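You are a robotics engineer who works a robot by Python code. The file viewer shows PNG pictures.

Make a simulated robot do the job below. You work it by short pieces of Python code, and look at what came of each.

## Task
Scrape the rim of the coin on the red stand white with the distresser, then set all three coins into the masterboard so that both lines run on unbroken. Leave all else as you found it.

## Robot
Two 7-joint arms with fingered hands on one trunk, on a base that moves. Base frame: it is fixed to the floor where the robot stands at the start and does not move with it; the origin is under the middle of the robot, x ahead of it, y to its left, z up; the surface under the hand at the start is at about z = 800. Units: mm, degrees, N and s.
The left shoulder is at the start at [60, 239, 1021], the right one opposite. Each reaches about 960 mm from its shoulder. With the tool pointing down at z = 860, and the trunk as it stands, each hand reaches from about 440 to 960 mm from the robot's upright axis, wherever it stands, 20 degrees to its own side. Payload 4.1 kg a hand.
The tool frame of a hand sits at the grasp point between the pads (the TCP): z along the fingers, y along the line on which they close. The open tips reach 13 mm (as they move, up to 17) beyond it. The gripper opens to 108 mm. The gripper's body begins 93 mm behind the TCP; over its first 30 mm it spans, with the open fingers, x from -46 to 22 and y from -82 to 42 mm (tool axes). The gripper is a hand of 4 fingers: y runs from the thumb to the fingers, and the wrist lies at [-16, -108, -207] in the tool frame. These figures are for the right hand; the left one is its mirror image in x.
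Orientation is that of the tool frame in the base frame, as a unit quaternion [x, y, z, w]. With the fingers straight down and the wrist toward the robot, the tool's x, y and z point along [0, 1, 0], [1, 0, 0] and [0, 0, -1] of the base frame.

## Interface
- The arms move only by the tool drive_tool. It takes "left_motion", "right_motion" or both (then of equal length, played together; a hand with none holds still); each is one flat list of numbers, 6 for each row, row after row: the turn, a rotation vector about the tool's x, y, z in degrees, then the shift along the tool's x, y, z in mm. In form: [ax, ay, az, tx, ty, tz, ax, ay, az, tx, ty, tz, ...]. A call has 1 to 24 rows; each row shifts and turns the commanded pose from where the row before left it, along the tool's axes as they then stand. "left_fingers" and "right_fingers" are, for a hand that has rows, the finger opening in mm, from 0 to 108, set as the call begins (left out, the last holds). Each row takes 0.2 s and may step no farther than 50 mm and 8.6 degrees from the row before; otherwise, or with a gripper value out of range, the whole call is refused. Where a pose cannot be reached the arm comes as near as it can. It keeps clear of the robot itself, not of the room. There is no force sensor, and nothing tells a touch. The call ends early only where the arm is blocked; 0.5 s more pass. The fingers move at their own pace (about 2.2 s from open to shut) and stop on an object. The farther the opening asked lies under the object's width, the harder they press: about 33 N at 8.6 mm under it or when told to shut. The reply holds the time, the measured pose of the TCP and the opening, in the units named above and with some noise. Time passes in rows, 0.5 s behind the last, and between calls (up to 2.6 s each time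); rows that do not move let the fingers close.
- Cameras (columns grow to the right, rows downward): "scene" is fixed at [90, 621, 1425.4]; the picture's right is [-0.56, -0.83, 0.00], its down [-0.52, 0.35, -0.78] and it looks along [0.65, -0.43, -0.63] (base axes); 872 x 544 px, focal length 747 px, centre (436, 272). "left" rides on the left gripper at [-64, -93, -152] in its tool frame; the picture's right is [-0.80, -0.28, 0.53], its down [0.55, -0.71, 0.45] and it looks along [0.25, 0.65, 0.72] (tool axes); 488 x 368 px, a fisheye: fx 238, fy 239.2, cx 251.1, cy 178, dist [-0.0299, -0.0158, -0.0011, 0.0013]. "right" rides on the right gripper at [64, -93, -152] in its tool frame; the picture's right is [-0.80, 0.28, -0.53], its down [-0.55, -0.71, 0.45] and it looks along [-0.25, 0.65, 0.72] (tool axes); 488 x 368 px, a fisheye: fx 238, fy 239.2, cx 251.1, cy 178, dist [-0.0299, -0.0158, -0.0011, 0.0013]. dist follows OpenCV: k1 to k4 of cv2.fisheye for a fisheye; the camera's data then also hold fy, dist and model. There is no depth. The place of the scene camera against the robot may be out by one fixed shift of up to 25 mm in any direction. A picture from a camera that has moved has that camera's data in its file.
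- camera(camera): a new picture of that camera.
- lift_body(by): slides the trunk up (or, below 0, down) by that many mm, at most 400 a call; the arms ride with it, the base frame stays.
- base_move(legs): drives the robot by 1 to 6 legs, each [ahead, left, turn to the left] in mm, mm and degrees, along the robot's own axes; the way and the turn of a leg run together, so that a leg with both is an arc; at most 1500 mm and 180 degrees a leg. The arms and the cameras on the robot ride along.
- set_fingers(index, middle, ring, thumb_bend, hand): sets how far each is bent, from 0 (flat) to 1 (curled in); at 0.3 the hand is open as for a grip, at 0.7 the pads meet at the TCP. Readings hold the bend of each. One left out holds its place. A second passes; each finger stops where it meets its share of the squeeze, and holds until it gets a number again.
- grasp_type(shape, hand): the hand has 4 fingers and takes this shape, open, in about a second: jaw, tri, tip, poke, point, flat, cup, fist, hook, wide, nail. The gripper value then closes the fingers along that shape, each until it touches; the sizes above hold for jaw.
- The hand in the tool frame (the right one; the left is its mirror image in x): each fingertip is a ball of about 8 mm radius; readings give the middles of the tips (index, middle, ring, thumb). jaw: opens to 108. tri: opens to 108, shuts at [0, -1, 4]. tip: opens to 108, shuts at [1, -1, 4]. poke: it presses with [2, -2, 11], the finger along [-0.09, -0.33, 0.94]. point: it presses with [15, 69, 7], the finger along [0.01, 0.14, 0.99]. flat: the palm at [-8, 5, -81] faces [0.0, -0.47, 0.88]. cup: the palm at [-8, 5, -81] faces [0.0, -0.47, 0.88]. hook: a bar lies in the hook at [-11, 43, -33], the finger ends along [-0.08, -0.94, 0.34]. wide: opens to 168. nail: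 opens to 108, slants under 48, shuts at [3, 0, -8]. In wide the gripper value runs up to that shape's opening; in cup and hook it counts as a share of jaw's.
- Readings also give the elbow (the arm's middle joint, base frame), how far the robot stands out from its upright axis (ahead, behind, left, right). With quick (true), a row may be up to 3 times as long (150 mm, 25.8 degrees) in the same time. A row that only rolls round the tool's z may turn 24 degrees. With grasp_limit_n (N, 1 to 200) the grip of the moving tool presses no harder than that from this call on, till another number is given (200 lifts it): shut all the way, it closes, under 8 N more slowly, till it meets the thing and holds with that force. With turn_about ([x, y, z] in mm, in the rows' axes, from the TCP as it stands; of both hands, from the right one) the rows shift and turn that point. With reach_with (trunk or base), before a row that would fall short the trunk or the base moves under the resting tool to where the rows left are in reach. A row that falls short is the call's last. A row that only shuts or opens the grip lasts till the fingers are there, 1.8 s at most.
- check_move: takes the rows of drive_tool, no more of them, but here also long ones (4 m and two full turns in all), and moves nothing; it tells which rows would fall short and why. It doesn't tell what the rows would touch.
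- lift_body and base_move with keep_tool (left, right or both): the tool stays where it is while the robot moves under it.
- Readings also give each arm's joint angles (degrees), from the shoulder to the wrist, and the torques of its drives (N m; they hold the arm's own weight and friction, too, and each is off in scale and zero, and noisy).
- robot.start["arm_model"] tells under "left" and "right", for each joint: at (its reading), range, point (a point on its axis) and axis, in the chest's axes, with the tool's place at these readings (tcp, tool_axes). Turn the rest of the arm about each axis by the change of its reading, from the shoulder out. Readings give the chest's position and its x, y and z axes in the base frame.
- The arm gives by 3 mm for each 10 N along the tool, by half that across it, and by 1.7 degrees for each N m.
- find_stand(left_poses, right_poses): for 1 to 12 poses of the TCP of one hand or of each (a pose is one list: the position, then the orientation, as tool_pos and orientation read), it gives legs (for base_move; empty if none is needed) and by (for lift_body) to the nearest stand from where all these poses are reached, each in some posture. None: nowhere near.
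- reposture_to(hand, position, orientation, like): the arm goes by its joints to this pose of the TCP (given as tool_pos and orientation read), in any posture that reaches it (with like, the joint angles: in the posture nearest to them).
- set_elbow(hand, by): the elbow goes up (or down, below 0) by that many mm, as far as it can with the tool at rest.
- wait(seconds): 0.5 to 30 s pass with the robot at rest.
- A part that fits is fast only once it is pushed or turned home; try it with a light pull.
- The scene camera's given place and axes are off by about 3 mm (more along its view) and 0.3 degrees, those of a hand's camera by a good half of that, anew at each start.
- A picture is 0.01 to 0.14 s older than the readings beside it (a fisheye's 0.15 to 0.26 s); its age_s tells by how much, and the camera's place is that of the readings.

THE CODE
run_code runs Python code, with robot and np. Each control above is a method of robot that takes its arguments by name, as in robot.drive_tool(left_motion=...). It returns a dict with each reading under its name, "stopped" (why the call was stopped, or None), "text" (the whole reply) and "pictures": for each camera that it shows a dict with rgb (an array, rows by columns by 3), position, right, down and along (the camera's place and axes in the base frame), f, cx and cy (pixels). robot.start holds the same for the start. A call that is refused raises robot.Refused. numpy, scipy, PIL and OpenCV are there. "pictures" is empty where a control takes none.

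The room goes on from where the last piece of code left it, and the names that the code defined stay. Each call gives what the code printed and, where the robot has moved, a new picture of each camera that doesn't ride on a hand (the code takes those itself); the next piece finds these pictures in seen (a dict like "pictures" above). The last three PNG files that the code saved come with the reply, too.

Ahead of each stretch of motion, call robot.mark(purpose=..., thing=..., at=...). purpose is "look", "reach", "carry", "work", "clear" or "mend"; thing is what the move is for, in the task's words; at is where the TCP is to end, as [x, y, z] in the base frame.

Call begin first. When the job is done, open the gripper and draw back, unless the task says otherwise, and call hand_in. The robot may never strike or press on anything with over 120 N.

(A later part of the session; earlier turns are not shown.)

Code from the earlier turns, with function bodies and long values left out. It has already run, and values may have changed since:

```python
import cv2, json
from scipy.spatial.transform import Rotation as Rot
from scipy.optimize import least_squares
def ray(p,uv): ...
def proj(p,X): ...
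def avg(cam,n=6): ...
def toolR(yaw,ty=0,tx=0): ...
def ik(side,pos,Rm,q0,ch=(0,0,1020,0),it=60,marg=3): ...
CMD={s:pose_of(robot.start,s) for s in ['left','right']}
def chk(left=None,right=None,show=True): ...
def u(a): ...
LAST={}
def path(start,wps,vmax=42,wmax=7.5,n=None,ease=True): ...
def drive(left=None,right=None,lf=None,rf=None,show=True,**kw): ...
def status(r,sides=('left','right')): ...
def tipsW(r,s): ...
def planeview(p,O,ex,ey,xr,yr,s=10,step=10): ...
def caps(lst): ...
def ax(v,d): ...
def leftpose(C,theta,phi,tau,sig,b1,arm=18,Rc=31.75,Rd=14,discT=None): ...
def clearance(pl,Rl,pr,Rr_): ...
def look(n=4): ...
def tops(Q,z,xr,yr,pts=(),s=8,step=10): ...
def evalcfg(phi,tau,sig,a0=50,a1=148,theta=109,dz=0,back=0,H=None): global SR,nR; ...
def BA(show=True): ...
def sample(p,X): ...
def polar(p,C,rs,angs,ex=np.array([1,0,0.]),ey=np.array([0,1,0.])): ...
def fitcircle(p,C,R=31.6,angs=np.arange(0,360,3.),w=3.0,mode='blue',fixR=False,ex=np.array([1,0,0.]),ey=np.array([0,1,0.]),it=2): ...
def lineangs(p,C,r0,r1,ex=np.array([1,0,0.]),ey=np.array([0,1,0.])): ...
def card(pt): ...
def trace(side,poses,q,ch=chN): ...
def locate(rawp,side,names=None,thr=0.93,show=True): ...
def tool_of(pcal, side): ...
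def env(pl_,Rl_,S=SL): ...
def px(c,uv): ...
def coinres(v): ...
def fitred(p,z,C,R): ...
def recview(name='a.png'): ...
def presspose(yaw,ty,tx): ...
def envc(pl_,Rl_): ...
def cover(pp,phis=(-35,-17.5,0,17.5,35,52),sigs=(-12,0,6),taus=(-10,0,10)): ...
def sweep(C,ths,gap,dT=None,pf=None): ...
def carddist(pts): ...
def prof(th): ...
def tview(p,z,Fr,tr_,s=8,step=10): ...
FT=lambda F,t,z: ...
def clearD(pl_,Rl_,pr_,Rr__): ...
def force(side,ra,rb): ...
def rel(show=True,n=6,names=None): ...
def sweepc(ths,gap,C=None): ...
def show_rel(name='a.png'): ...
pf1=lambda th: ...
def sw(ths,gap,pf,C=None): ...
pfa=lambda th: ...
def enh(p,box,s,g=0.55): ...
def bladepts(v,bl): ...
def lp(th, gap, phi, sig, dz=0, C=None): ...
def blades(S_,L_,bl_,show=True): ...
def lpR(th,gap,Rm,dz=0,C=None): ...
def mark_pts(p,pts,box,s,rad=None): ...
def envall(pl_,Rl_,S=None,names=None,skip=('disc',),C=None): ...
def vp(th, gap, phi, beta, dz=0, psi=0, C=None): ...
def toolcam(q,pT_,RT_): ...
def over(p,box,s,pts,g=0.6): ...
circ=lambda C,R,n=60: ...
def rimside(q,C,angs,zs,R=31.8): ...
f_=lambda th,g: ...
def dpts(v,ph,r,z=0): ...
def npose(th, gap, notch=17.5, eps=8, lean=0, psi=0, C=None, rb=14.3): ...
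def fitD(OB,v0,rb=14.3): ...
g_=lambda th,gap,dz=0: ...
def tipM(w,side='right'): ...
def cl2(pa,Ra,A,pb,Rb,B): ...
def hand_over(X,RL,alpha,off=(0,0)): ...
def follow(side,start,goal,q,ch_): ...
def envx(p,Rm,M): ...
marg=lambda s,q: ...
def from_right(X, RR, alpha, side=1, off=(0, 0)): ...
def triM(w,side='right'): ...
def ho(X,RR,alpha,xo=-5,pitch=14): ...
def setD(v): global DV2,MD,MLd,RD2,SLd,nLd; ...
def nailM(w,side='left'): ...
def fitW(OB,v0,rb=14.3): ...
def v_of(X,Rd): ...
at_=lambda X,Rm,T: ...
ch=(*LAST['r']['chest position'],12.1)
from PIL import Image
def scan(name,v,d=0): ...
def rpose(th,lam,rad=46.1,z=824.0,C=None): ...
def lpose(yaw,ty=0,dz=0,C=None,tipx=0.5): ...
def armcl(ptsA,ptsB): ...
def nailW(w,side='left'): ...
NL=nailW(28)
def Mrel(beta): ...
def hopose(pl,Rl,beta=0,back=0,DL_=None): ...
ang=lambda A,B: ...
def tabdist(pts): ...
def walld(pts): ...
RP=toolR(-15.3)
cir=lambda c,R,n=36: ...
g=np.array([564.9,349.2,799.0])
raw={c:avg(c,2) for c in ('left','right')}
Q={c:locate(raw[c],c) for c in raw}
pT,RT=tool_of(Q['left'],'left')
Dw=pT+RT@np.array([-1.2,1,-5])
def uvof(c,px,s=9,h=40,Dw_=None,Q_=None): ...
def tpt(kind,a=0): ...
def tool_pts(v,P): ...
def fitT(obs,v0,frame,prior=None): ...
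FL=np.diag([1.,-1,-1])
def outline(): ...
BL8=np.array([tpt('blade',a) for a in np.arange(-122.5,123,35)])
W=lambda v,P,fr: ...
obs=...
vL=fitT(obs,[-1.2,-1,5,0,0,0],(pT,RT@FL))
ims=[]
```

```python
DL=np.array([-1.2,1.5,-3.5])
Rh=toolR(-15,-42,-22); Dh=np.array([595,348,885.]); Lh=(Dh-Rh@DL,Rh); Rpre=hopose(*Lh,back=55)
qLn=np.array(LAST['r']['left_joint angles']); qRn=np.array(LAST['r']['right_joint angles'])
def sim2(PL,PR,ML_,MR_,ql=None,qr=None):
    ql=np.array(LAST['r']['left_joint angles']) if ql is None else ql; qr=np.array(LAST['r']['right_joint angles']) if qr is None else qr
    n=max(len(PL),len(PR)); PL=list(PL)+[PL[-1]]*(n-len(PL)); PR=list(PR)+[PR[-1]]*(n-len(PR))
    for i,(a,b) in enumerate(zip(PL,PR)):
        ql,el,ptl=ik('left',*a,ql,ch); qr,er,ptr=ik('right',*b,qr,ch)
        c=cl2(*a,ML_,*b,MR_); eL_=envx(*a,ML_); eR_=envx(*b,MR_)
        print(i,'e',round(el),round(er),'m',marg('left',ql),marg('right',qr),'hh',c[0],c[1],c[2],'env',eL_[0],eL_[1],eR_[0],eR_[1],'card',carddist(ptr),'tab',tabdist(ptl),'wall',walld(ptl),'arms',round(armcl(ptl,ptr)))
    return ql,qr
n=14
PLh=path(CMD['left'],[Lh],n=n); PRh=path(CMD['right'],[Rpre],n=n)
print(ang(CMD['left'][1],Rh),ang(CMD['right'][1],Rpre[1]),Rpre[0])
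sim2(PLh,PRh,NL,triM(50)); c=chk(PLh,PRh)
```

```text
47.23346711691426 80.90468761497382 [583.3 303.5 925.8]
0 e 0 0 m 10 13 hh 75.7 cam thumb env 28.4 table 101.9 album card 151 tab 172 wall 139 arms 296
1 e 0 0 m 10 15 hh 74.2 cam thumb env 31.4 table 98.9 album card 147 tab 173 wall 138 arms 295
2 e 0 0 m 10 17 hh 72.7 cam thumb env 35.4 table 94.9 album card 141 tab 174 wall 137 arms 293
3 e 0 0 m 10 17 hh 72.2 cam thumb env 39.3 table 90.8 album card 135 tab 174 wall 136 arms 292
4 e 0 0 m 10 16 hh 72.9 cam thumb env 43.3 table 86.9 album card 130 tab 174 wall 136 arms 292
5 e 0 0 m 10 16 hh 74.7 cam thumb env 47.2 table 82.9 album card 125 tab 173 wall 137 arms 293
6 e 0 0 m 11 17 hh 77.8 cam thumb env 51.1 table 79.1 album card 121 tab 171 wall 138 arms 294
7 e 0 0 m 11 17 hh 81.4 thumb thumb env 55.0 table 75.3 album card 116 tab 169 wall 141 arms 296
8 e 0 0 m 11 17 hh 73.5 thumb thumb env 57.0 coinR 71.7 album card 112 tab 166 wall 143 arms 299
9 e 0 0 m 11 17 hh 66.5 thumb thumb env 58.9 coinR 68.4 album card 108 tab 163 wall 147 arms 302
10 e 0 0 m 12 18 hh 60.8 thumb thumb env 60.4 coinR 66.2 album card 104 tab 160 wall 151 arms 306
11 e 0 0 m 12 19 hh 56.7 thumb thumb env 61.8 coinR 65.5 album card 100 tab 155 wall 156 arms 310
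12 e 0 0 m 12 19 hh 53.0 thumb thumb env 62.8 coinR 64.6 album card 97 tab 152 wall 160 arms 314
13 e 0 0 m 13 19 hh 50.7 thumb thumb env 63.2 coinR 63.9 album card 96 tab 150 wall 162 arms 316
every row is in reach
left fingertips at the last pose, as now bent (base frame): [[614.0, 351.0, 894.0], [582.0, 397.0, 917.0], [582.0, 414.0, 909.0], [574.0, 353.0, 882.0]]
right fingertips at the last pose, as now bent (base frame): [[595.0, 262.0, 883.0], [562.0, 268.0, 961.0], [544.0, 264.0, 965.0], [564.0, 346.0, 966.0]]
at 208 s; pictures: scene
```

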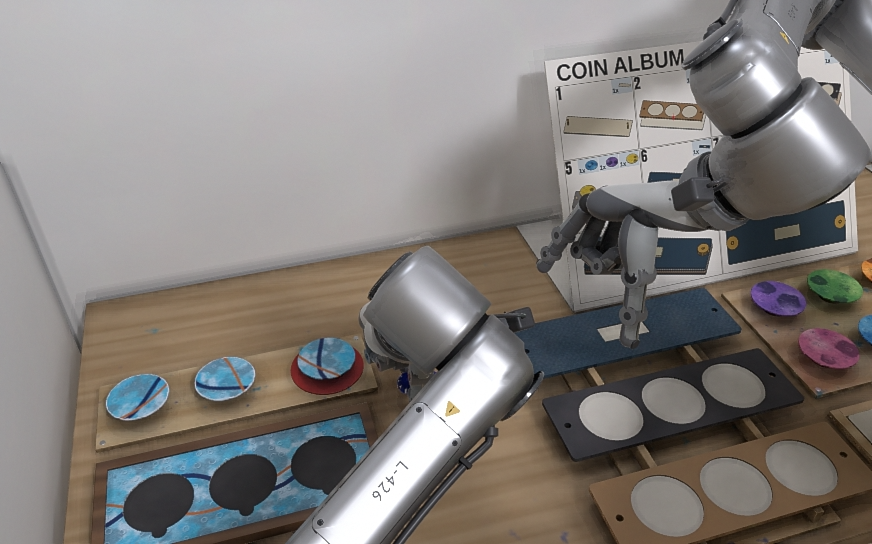

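```python
robot.mark(purpose='reach',thing='distresser',at=hopose(*Lh)[0].round(1).tolist())
r=robot.grasp_type(shape='tri',hand='right'); LAST['r']=r
r=drive(PLh,PRh,rf=26)
raw,Q=look(2)
for c in ('left','right'): Q[c]=locate(raw[c],c)
pT,RT=tool_of(Q['left'],'left'); pTR,RTR=tool_of(Q['right'],'right'); print(pT,pTR)
Dw=W(vL,np.zeros((1,3)),(pT,RT@FL))[0]
def show3(v,fr,h=(30,40,40),name='a.png',Q_=None,extra=[]):
    Q_=Q_ or Q; ims=[]; D_=W(v,np.zeros((1,3)),fr)[0]; boxes={}
    for c,hh in zip(('scene','left','right'),h):
        if c not in Q_: continue
        uv=proj(Q_[c],D_)[0].astype(int); box=(uv[0]-hh,uv[1]-hh,uv[0]+hh,uv[1]+hh); s=720//(2*hh); boxes[c]=(box,s,len(ims)*720)
        a=over(Q_[c],box,s,[(W(v,outline(),fr),(0,255,0)),(W(v,BL8,fr),(255,0,0))]+extra); b=enh(Q_[c],box,s)
        pad=lambda x:np.pad(x,((0,720-x.shape[0]),(0,720-x.shape[1]),(0,0)))
        ims.append(np.vstack([pad(a),pad(b)]))
    Image.fromarray(np.hstack(ims)).save(name); return boxes
BX=show3(vL,(pT,RT@FL))
```

```text
t 212.9 stopped None chest [40.2, 137.0, 1017.8]
left [595.5 346.  880.3] err [ 1.  -0.4 -1.1] rot [0.  0.1 0.1] w 26.9 tips [[-2.0, 22.2, -8.4], [9.0, -3.0, -61.5], [26.4, -5.0, -68.3], [-0.5, -20.2, -8.8]] bend [0.69, 1.0, 1.0, 0.3] 
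   q [31.4, 47.0, -25.4, 131.9, 49.9, -54.9, 64.3] tau [17.39, 9.07, 10.39, 3.99, -1.1, 0.93, 0.0]
right [582.  302.7 927.1] err [-1.3 -0.8  1.3] rot [0.  0.2 0. ] w 25.4 tips [[9.0, 21.4, 4.9], [-9.9, 20.5, 4.6], [-27.1, -6.8, -60.4], [-1.1, -21.1, 3.0]] bend [0.61, 0.61, 0.95, 0.61] 
   q [88.1, 37.0, -58.1, 100.4, -99.8, 95.8, 0.1] tau [28.41, 5.36, 7.12, 0.42, 0.29, -0.31, -0.12]
left n 5 rms 0.09 corr [ 0.1  0.6 -1.5 -0.2 -0.1 -0. ]
right n 5 rms 0.17 corr [ 0.8  1.6  1.   0.1  0.1 -0. ]
[596.2 347.3 880.5] [581.3 302.7 925.6]
at 213 s; pictures: scene
```

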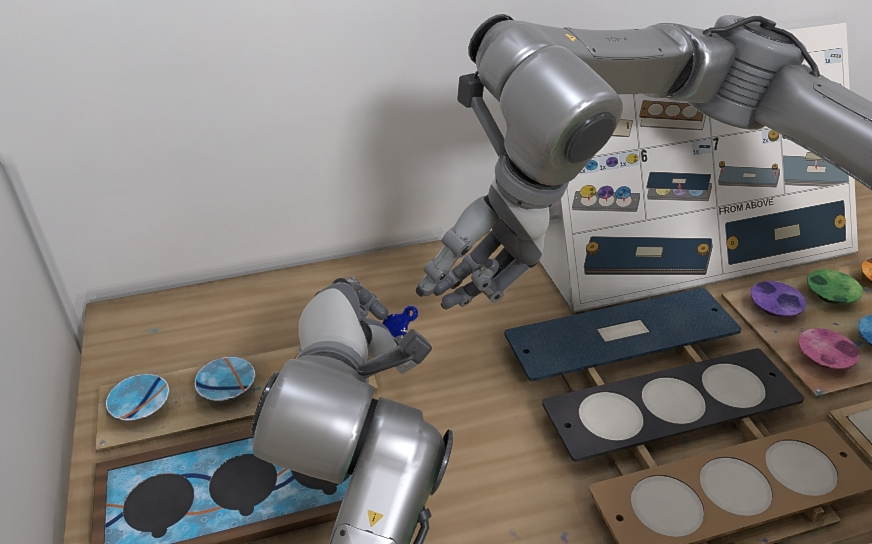

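```python
BX=show3(vL,(pT,RT@FL),name='h1.png'); print(BX)
```

```text
{'scene': ((np.int64(362), np.int64(297), np.int64(422), np.int64(357)), 12, 0), 'left': ((np.int64(214), np.int64(180), np.int64(294), np.int64(260)), 9, 720), 'right': ((np.int64(169), np.int64(198), np.int64(249), np.int64(278)), 9, 1440)}
at 213 s; pictures: none, as the robot has not moved
```

```python
import os
print(os.getcwd(), [(f,os.path.getsize(f)) for f in os.listdir('.') if f.endswith('.png')][-8:], os.path.getsize('h1.png'))
im=Image.open('h1.png'); print(im.size)
im.resize((1620,1080),Image.LANCZOS).save('h2.png')
```

```text
/workdir/runs/start0 [('c.png', 808050), ('s.png', 1604251), ('scene.png', 1552434), ('l.png', 1076699), ('left.png', 557761), ('x.png', 154699), ('b.png', 437871), ('right.png', 614635)] 1664629
(2160, 1440)
at 213 s; pictures: h2.png
```

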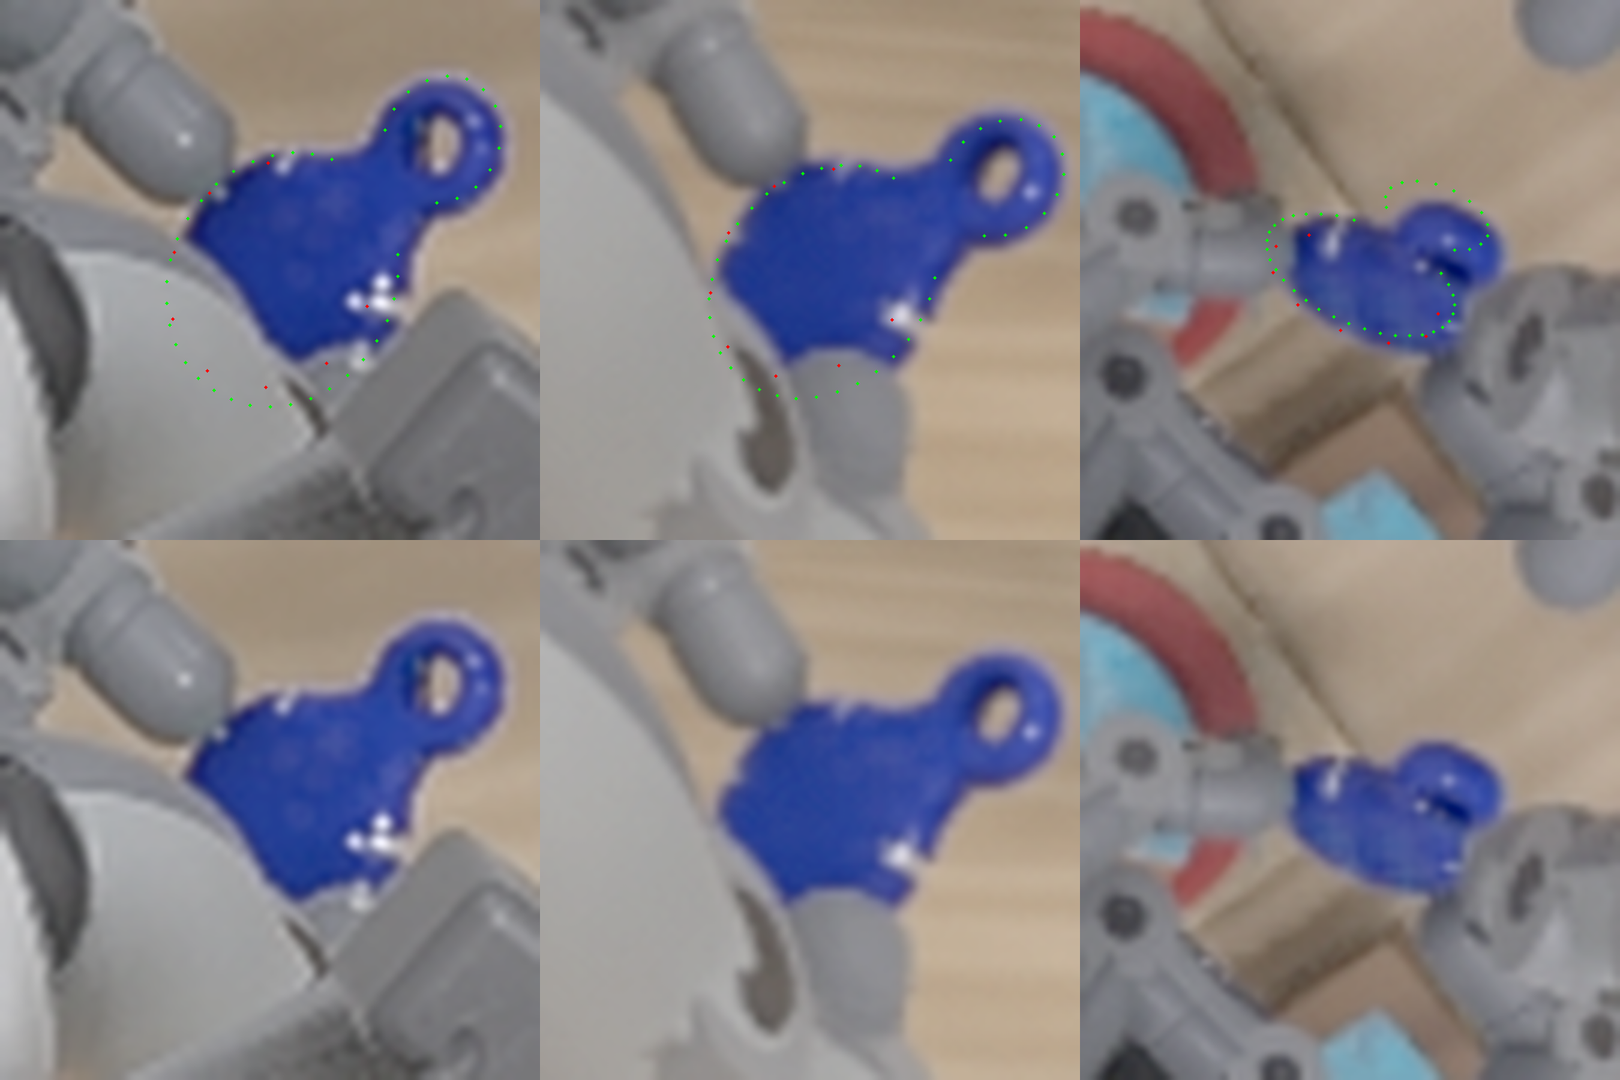

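```python
def sdfT(P,sh):
    Rr,hh,er,xr,Ro,Ri=sh
    def rc(d,z,e): 
        a=d+e; b=np.abs(z)-hh+e
        return np.hypot(np.maximum(a,0),np.maximum(b,0))+np.minimum(np.maximum(a,b),0)-e
    x,y,z=P[...,0],P[...,1],P[...,2]
    d1=np.hypot(x,y)-Rr; rr=np.hypot(x+xr,y); d2=rr-Ro
    return np.minimum(rc(d1,z,er),rc(d2,z,er))
SH=np.array([15.2,3.3,1.5,25,7.7,3])
def edgepts(q,D_,h=45,up=4):
    uv=proj(q,D_)[0].astype(int); x0,y0=max(uv[0]-h,0),max(uv[1]-h,0); a=np.asarray(q['rgb'],float)[y0:uv[1]+h,x0:uv[0]+h]
    a=cv2.resize(a,None,fx=up,fy=up,interpolation=cv2.INTER_CUBIC)
    bl=(a[...,2]-np.maximum(a[...,0],a[...,1]))/(a[...,2]+15); m=(bl>0.36).astype(np.uint8)
    n_,lab,st,ce=cv2.connectedComponentsWithStats(m); 
    if n_<2: return np.zeros((0,2)),np.zeros((0,3))
    k=1+np.argmax(st[1:,4]); m=(lab==k).astype(np.uint8)
    cs,_=cv2.findContours(m,cv2.RETR_EXTERNAL,cv2.CHAIN_APPROX_NONE); cpts=max(cs,key=len)[:,0,:].astype(float)
    from scipy.ndimage import gaussian_filter1d,map_coordinates
    sm=gaussian_filter1d(cpts,4,axis=0,mode='wrap'); tg=np.roll(sm,-2,0)-np.roll(sm,2,0); tg/=np.linalg.norm(tg,axis=1)[:,None]+1e-9; nr=np.stack([-tg[:,1],tg[:,0]],1)
    out=[];col=[]
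    for p_,n1 in zip(sm[::5],nr[::5]):
        ts=np.arange(-2.5*up,3.5*up,0.5); L=p_+ts[:,None]*n1
        pr=np.stack([map_coordinates(a[...,k],[L[:,1],L[:,0]],order=1,mode='nearest') for k in range(3)],1)
        g=pr[:,0]*0.5+pr[:,1]*0.5; lo=g[:4].mean(); hi=g[-6:].mean()
        if hi-lo<25: continue
        i=np.argmax(g>(lo+hi)/2); out.append((L[i]+0.5)/up-0.5+[x0,y0]); col.append(pr[-6:].mean(0))
    return np.array(out),np.array(col)
EP={}
ims=[]
for c in ('scene','left','right'):
    e_,col=edgepts(Q[c],Dw); good=(col[:,0]-col[:,2])>18; EP[c]=e_[good]
    box,s,_=BX[c]; im=enh(Q[c],box,s).copy()
    for p_,g_ in zip(e_,good): cv2.circle(im,tuple(((p_-box[:2]+0.5)*s).astype(int)),2,(0,255,0) if g_ else (255,0,0),-1)
    ims.append(cv2.resize(im,(540,540)))
Image.fromarray(np.hstack(ims)).save('a.png')
```

```text
at 213 s; pictures: a.png
```

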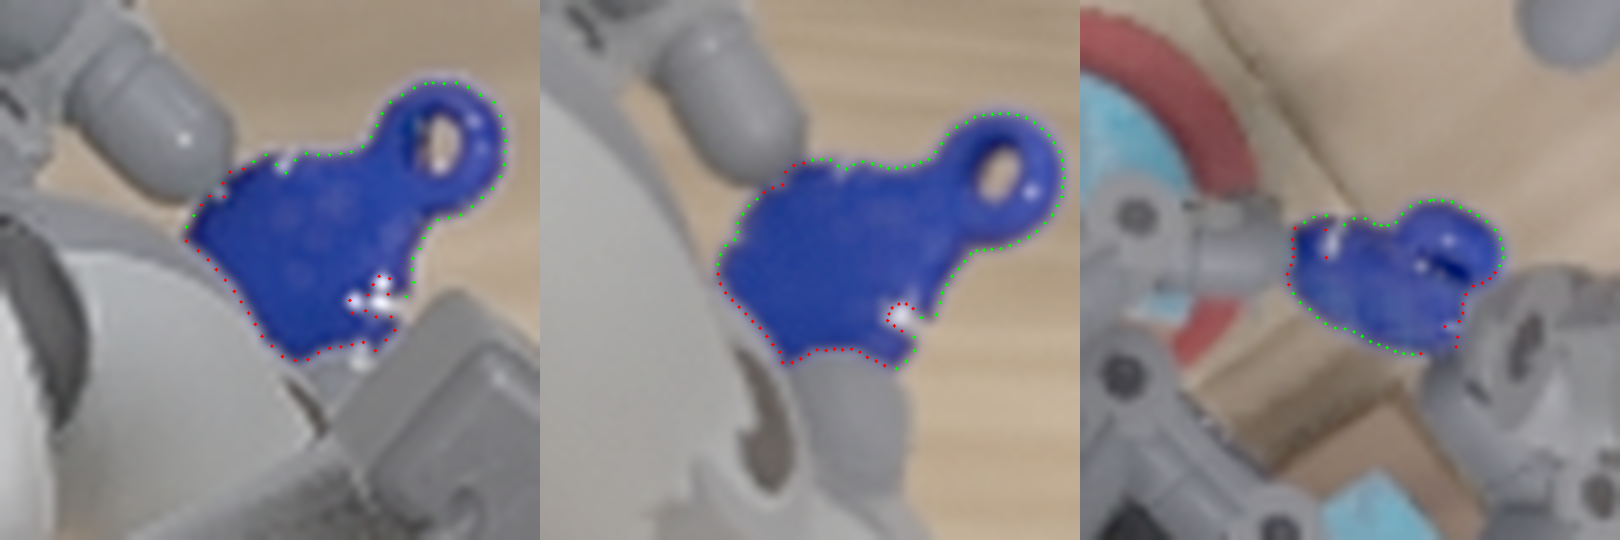

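```python
def sdfT(P,sh):
    Rr,hh,er,xr,Ro,k=sh
    x,y,z=P[...,0],P[...,1],P[...,2]
    d1=np.hypot(x,y)-Rr; d2=np.hypot(x+xr,y)-Ro
    xx=np.clip(-x,0,xr); d3=np.hypot(x+xx,y)-k
    d=np.minimum(np.minimum(d1,d2),d3)
    a=d+er; b=np.abs(z)-hh+er
    return np.hypot(np.maximum(a,0),np.maximum(b,0))+np.minimum(np.maximum(a,b),0)-er
def silres(v,sh,fr,Q_,EP_):
    Rm=fr[1]@Rot.from_rotvec(np.radians(v[3:6])).as_matrix(); O=fr[0]+fr[1]@v[:3]; out=[]
    for c in EP_:
        if len(EP_[c])==0: continue
        d=ray(Q_[c],EP_[c])@Rm; o=(Q_[c]['position']-O)@Rm; t0=((np.array([-8,0,0])-o)*d).sum(1)
        P=o+(t0[:,None]+np.arange(-26,26.1,0.5))[...,None]*d[:,None,:]; s=sdfT(P,sh); i=s.argmin(1); px=P[np.arange(len(i)),i]
        wgt=np.where((px[:,0]<-8)&(px[:,0]>-20),0.15,1.0); out.append(s.min(1)*wgt)
    return np.concatenate(out)
def fitS(v0,fr,Q_,EP_,free=False,prior=(4,4,4,25,25,25),extra=None):
    v0=np.array(v0,float); sh0=SH.copy()
    def res(x):
        sh=sh0+x[6:] if free else sh0
        e=[] if extra is None else [(proj(q,W(x[:6],P[None],fr))[0]-uv)/w*2 for q,P,uv,w in extra]
        return np.r_[silres(x[:6],sh,fr,Q_,EP_)/0.3,(x[:6]-v0)/np.array(prior),x[6:]/np.array([0.4,0.4,0.5,0.5,0.4,1])[:len(x)-6],np.concatenate(e) if e else []]
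    s=least_squares(res,np.r_[v0,np.zeros(6 if free else 0)],loss='soft_l1',f_scale=1.0,diff_step=1e-3,x_scale=1.0)
    sh=sh0+s.x[6:] if free else sh0
    rr=silres(s.x[:6],sh,fr,Q_,EP_); cov=np.linalg.pinv(s.jac.T@s.jac)
    print('v',s.x[:6].round(1),'sd',np.sqrt(np.diag(cov))[:6].round(1),'shape',sh.round(2),'rms',np.sqrt(np.mean(rr**2)).round(2),len(rr)); return s.x[:6],sh
SH=np.array([15.2,3.3,1.5,25,7.7,6.0])
fr=(pT,RT@FL)
v1,_=fitS(vL+0.01,fr,Q,EP); v2,sh2=fitS(v1,fr,Q,EP,free=True)
def show3(v,fr,h=(30,40,40),name='a.png',Q_=None,extra=[],both=False):
    Q_=Q_ or Q; ims=[]; D_=W(v,np.zeros((1,3)),fr)[0]; boxes={}
    for c,hh in zip(('scene','left','right'),h):
        if c not in Q_: continue
        uv=proj(Q_[c],D_)[0].astype(int); box=(uv[0]-hh,uv[1]-hh,uv[0]+hh,uv[1]+hh); s=720//(2*hh); boxes[c]=(box,s)
        a=over(Q_[c],box,s,[(W(v,outline(),fr),(0,255,0)),(W(v,BL8,fr),(255,0,0))]+extra); b=enh(Q_[c],box,s)
        ims.append(np.vstack([cv2.resize(x,(540,540),interpolation=cv2.INTER_AREA) for x in ((a,b) if both else (a,))]))
    Image.fromarray(np.hstack(ims)).save(name); return boxes
BX=show3(v2,fr)
```

```text
v [-1.1 -1.1  1.9  2.1  1.8 -1.9] sd [0.1 0.1 0.1 0.2 0.3 0.3] shape [15.2  3.3  1.5 25.   7.7  6. ] rms 0.33 156
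v [-1.9 -1.3  2.4  0.4  0.6 -2.4] sd [0.  0.1 0.1 0.8 0.5 0.4] shape [14.4  3.5  1.7 24.5  7.5  6. ] rms 0.31 156
at 213 s; pictures: a.png
```

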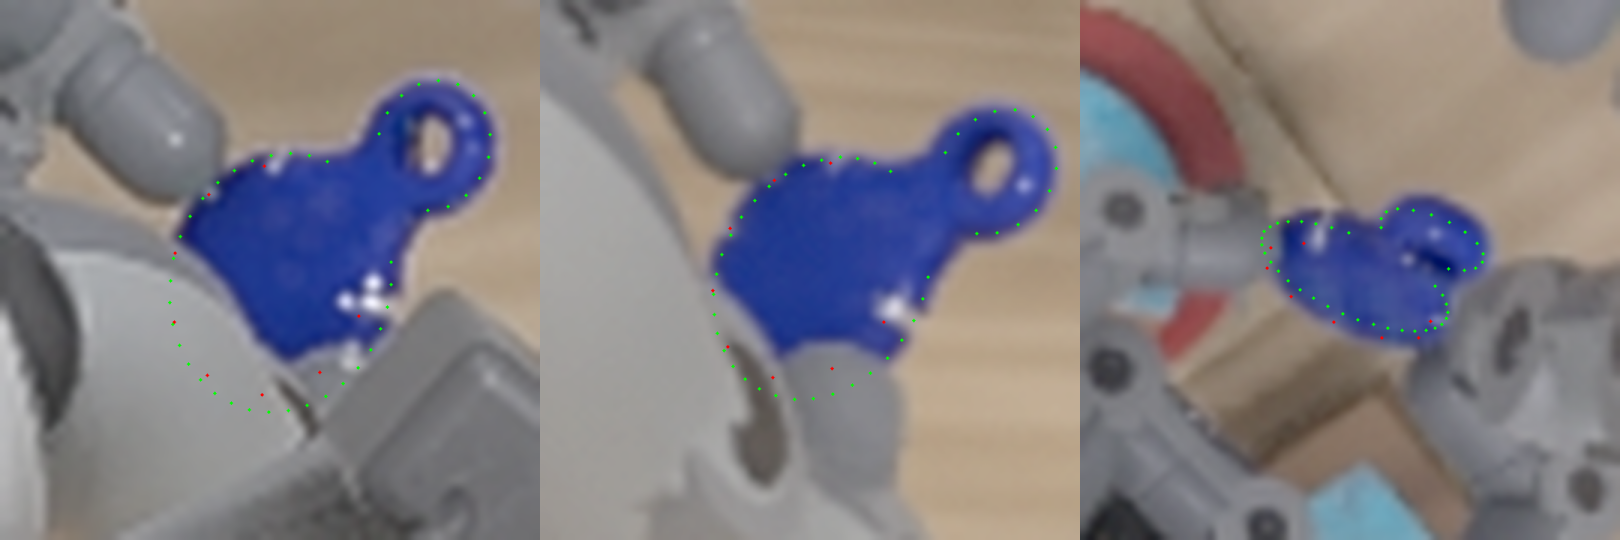

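```python
vL=np.array([-1.7,-1.2,2.3,0.8,0.8,-2.3]); SH=np.array([14.7,3.4,1.6,24.7,7.5,6.0])
Rd=fr[1]@Rot.from_rotvec(np.radians(vL[3:])).as_matrix(); Dw=fr[0]+fr[1]@vL[:3]
Rr=np.stack([np.cross(-Rd[:,2],Rd[:,0]),-Rd[:,2],Rd[:,0]],1)
DR=np.array([-0.3,0,7.0])
eR=pTR-CMD['right'][0]; dRot=RTR@CMD['right'][1].T; print(eR,np.degrees(Rot.from_matrix(dRot).as_rotvec()),ang(Rr,CMD['right'][1]))
goal=(Dw-Rr@DR-eR,Rr)
PR_=path(CMD['right'],[(goal[0]-38*Rr[:,2],Rr),goal],vmax=14)
print(len(PR_),[cl2(*CMD['left'],NL,p[0]+eR-(pT-CMD['left'][0]),p[1],triM(20))[0] for p in PR_])
r=drive(right=PR_,rf=18)
raw,Q=look(3)
for c in ('left','right'): Q[c]=locate(raw[c],c)
pT,RT=tool_of(Q['left'],'left'); pTR,RTR=tool_of(Q['right'],'right'); fr=(pT,RT@FL)
Dw=W(vL,np.zeros((1,3)),fr)[0]; print('disc in right frame',RTR.T@(Dw-pTR))
tp=np.array([pTR+RTR@np.array(r['right_fingertips'][i]) for i in (0,1,3)])
BX=show3(vL,fr,both=True,extra=[(tp,(255,255,0))])
```

```text
[-2.  -0.8 -0.2] [-0.2  0.1 -0. ] 2.2809658144838774
7 [np.float64(44.8), np.float64(37.7), np.float64(28.3), np.float64(19.3), np.float64(11.7), np.float64(7.6), np.float64(4.9)]
t 214.8 stopped None chest [40.1, 137.5, 1017.1]
right [595.4 341.2 890.1] err [-1.9 -2.3  1.6] rot [ 0.1  0.4 -0.1] w 19.3 tips [[9.1, 16.4, 3.7], [-8.8, 16.4, 4.0], [-27.1, -6.8, -60.4], [0.3, -18.9, 2.9]] bend [0.64, 0.64, 0.95, 0.63] 
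   q [87.5, 31.1, -61.5, 94.5, -104.7, 93.1, 1.5] tau [29.11, 4.76, 6.96, 0.29, 0.42, -0.34, -0.05]
left n 5 rms 0.17 corr [ 0.3  1.1 -0.9 -0.3  0.  -0.1]
right n 3 rms 0.06 corr [-0.2  0.8 -0.1 -0.1  0.2  0. ]
disc in right frame [-1.9  2.   9.6]
at 215 s; pictures: scene, a.png
```

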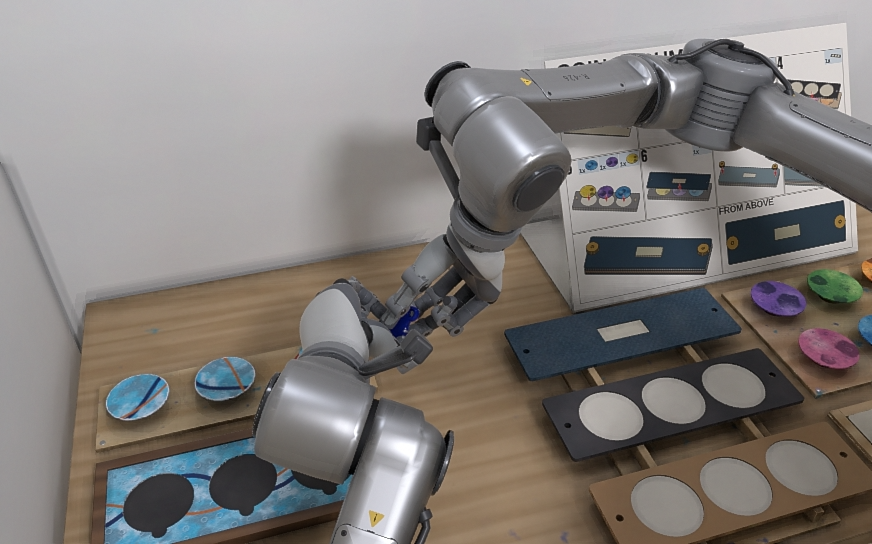

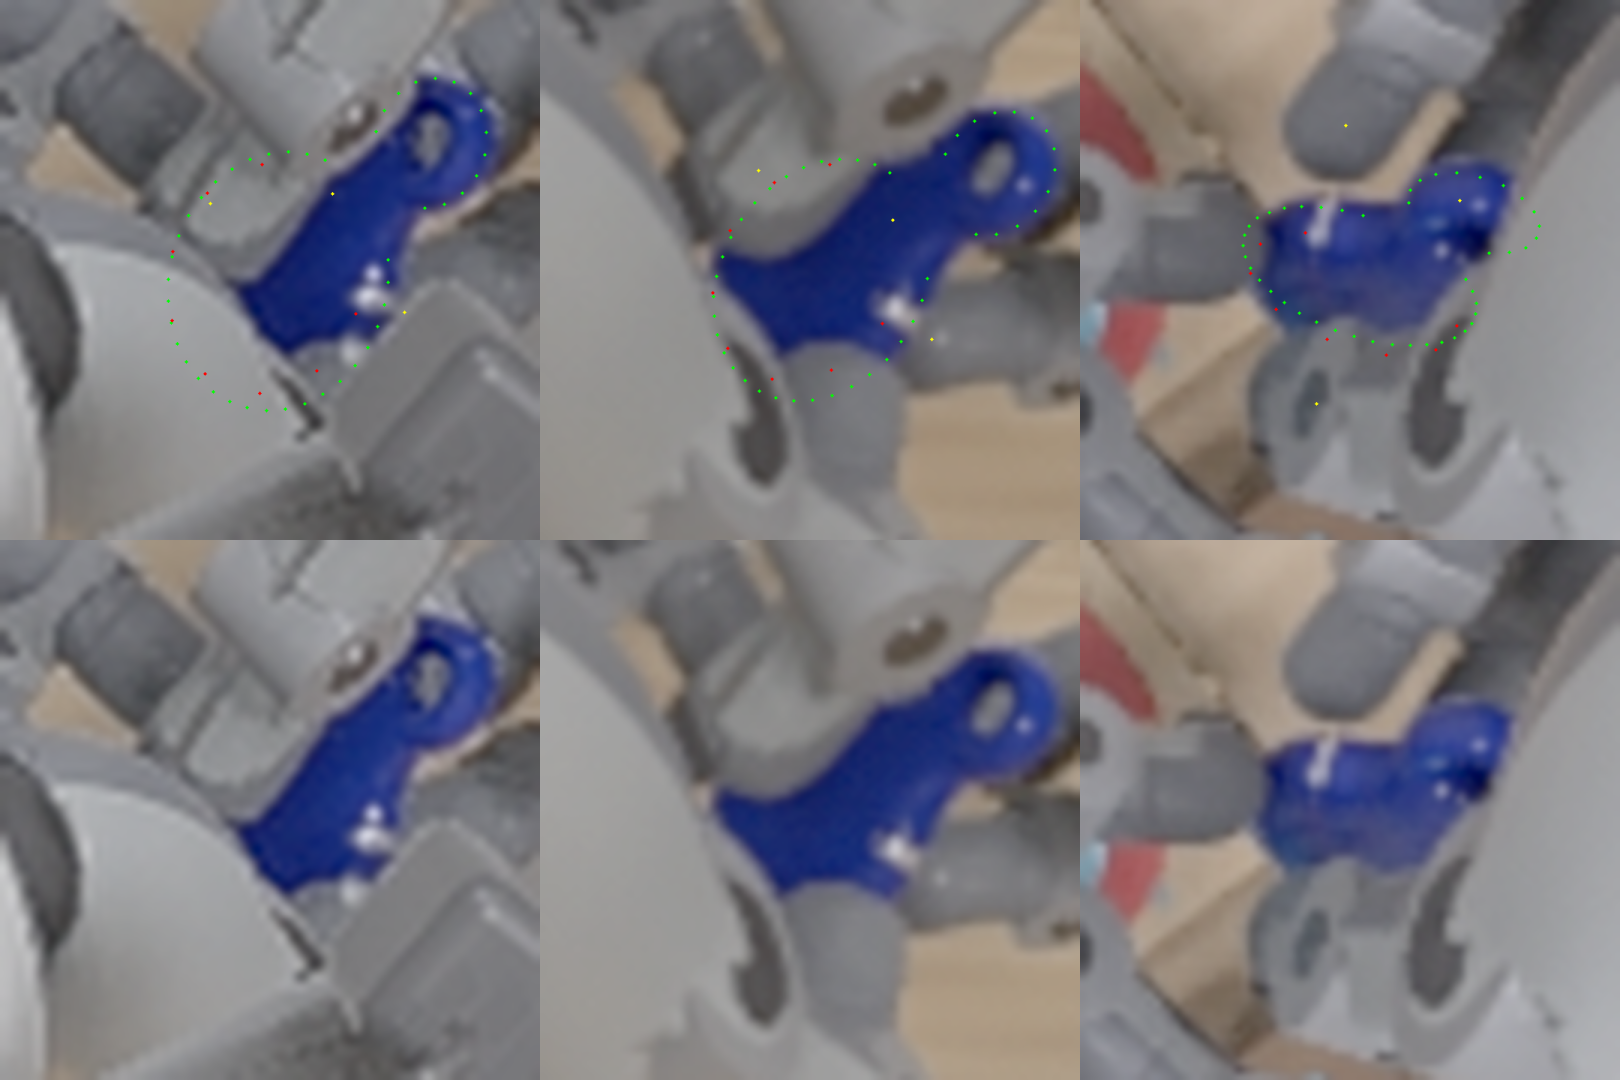

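```python
rr_=robot.camera(camera='left'); print([k for k in rr_ if k!='pictures'])
tf=np.array(rr_['right_fingertips']) if 'right_fingertips' in rr_ else np.array([[9.1,16.4,3.7],[-8.8,16.4,4],[0,0,0],[0.3,-16.8,2.9]])
print(tf)
def ballc(q,X,R=8,n=28):
    d=X-q['position']; d/=np.linalg.norm(d); a=np.cross(d,[0,0,1.]); a/=np.linalg.norm(a); b=np.cross(d,a)
    return np.array([X+R*(np.cos(t)*a+np.sin(t)*b) for t in np.linspace(0,2*np.pi,n,endpoint=False)])
ims=[]
for c,hh in (('scene',30),('left',40),('right',40)):
    uv=proj(Q[c],Dw)[0].astype(int); box=(uv[0]-hh+8,uv[1]-hh-5,uv[0]+hh+8,uv[1]+hh-5); ex_=[]
    for off,col in ((np.zeros(3),(255,255,0)),(np.array([-1.6,2,2.6]),(0,255,255))):
        for i in (0,1,3): ex_.append((ballc(Q[c],pTR+RTR@(tf[i]+off)),col))
    ims.append(cv2.resize(over(Q[c],box,720//(2*hh),ex_),(600,600),interpolation=cv2.INTER_AREA))
Image.fromarray(np.hstack(ims)).save('a.png')
```

```text
['stopped', 'text', 'taken']
[[  9.1  16.4   3.7]
 [ -8.8  16.4   4. ]
 [  0.    0.    0. ]
 [  0.3 -16.8   2.9]]
at 215 s; pictures: a.png
```

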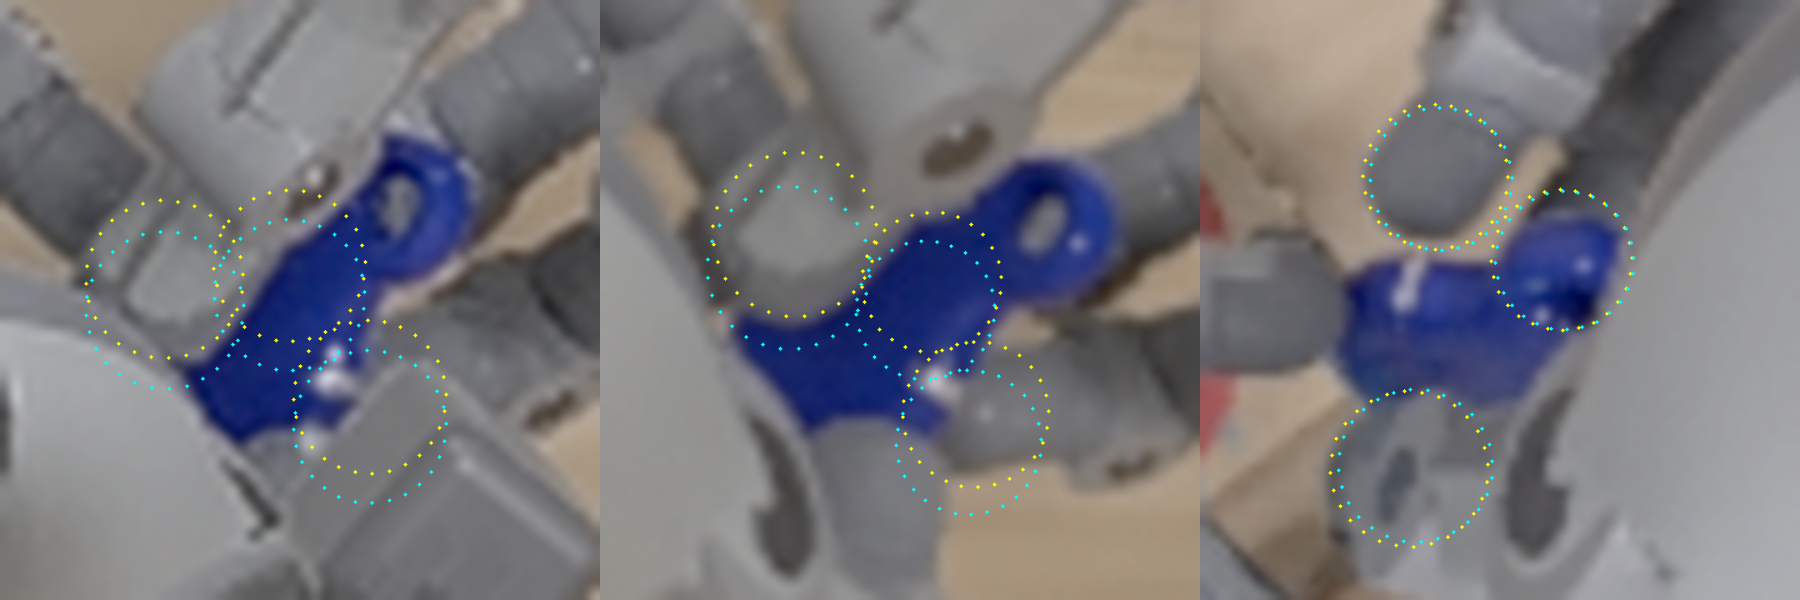

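```python
p_,R_=CMD['right']; g_=(p_+R_@np.array([-1.4,1.3,2.2]),R_)
r=drive(right=[g_],grasp_limit_n=20)
r=drive(right=[g_]*5,rf=0,grasp_limit_n=20); status(r,['left'])
raw,Q=look(2)
for c in ('left','right'): Q[c]=locate(raw[c],c)
pT,RT=tool_of(Q['left'],'left'); pTR,RTR=tool_of(Q['right'],'right'); fr=(pT,RT@FL)
BX=show3(vL,fr,both=True)
```

```text
t 215.5 stopped None chest [40.1, 137.6, 1017.1]
right [596.9 342.6 887.2] err [ 0.2 -1.6  1.5] rot [ 0.1  0.4 -0.1] w 19.3 tips [[9.1, 16.4, 3.7], [-8.8, 16.4, 4.0], [-27.1, -6.8, -60.4], [0.3, -18.9, 2.9]] bend [0.64, 0.64, 0.95, 0.63] 
   q [87.3, 30.9, -61.6, 94.5, -105.0, 92.9, 1.5] tau [29.62, 5.19, 7.18, 0.42, 0.48, -0.24, -0.05]
t 218.0 stopped None chest [40.2, 137.6, 1017.1]
right [597.  342.5 887.1] err [ 0.3 -1.7  1.4] rot [ 0.1  0.4 -0.1] w 4.4 tips [[9.3, 9.4, 3.0], [-9.2, 9.0, 4.0], [-26.7, -5.1, -70.4], [1.2, -9.0, 3.3]] bend [0.69, 0.69, 1.0, 0.68] 
   q [87.3, 30.9, -61.7, 94.5, -105.0, 92.9, 1.5] tau [30.82, 5.0, 7.63, 0.43, 0.51, -0.53, -0.02]
t 218.0 stopped None chest [40.2, 137.6, 1017.1]
left [595.4 346.2 880.3] err [ 0.9 -0.2 -1.1] rot [0.  0.1 0.1] w 24.9 tips [[-2.8, 21.1, -8.5], [9.0, -3.0, -61.5], [26.4, -5.0, -68.3], [0.2, -19.4, -8.8]] bend [0.69, 1.0, 1.0, 0.29] 
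   q [31.4, 47.0, -25.4, 132.0, 49.9, -54.9, 64.3] tau [16.51, 9.76, 9.39, 3.43, -0.85, 0.83, 0.02]
left n 5 rms 0.12 corr [ 0.5  1.  -1.  -0.2  0.  -0.1]
right n 3 rms 0.1 corr [-0.2  1.   0.9 -0.1  0.2  0.1]
at 218 s; pictures: scene, a.png
```

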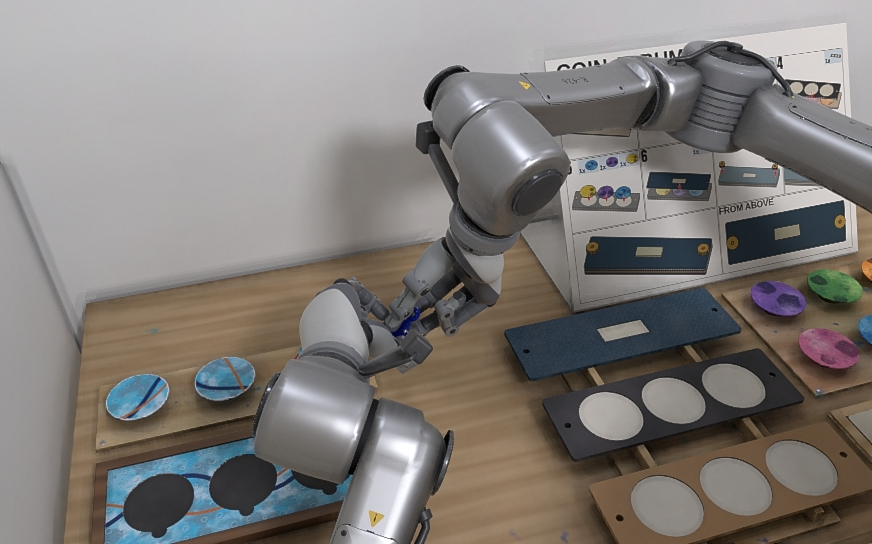

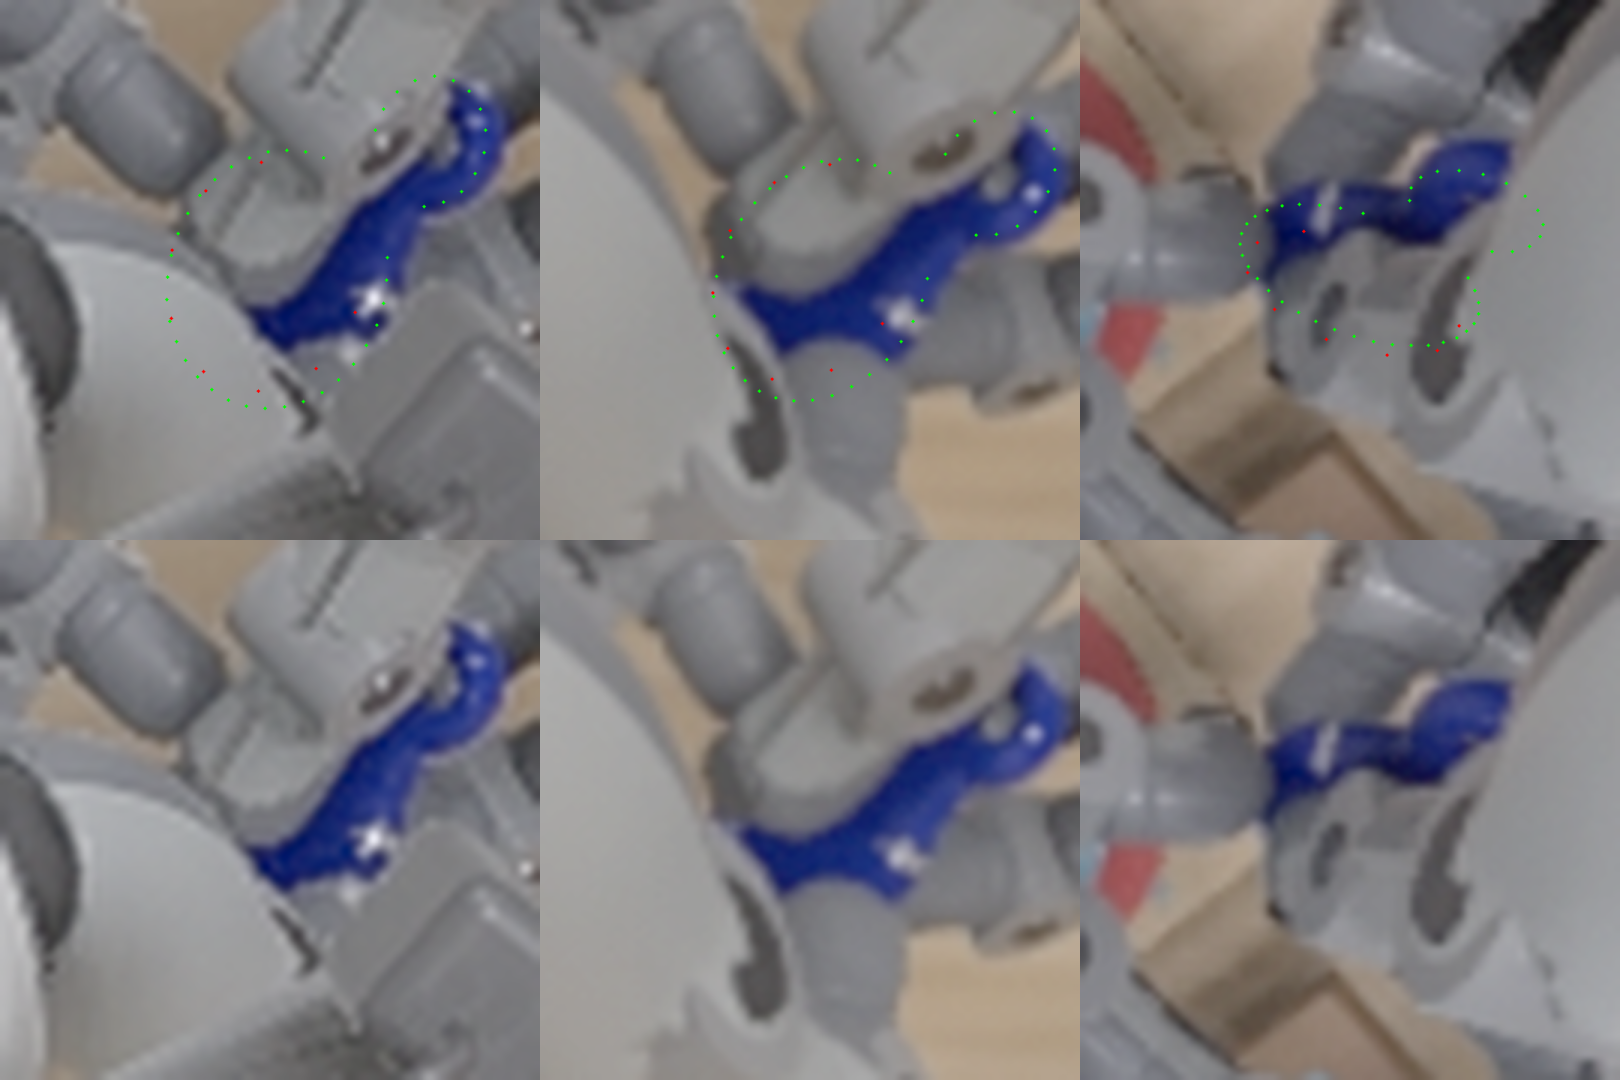

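```python
robot.mark(purpose='carry',thing='distresser',at=rpose(-110,35,rad=60,z=832)[0].round(1).tolist())
r=drive(left=[CMD['left']]*2,lf=46)
p_,R_=CMD['right']; B1=(p_-52*R_[:,2],R_)
r=drive(right=path(CMD['right'],[B1],vmax=20))
raw,Q=look(3)
for c in ('left','right'): Q[c]=locate(raw[c],c)
pTR,RTR=tool_of(Q['right'],'right')
FR=np.array([[0,0,1.],[-1,0,0],[0,-1,0]]).T   # columns: nose=z_R, y=-x_R, top=-y_R
print(np.linalg.det(FR))
frR=(pTR,RTR@FR); vR=np.array([7.,0.3,0,0,0,0]); Dw=W(vR,np.zeros((1,3)),frR)[0]
BX=show3(vR,frR,both=True)
```

```text
t 219.9 stopped None chest [40.2, 137.6, 1017.1]
left [595.4 346.  880.1] err [ 0.9 -0.4 -1.3] rot [0.  0.1 0.1] w 47.1 tips [[0.0, 30.6, -7.6], [9.2, -3.7, -51.3], [27.9, -6.9, -59.8], [2.0, -32.7, -8.0]] bend [0.59, 0.93, 0.95, 0.3] 
   q [31.4, 47.0, -25.4, 132.0, 49.9, -54.9, 64.3] tau [17.65, 9.64, 10.08, 2.81, -0.94, 0.83, 0.14]
t 221.4 stopped None chest [40.2, 137.4, 1017.1]
right [583.9 305.2 922.1] err [-0.9 -2.2  1.7] rot [ 0.1  0.4 -0.1] w 4.2 tips [[9.3, 9.4, 3.0], [-9.2, 9.0, 4.0], [-26.7, -5.1, -70.4], [0.6, -9.7, 3.6]] bend [0.7, 0.7, 1.0, 0.68] 
   q [88.3, 36.2, -59.0, 100.4, -101.0, 95.7, 2.7] tau [29.85, 4.52, 6.86, -0.65, 0.53, -0.12, -0.12]
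left n 5 rms 0.22 corr [ 0.6  1.  -0.9 -0.3  0.  -0.1]
right n 7 rms 0.17 corr [ 1.5  1.5  0.7 -0.  -0.  -0. ]
1.0
at 221 s; pictures: scene, a.png
```

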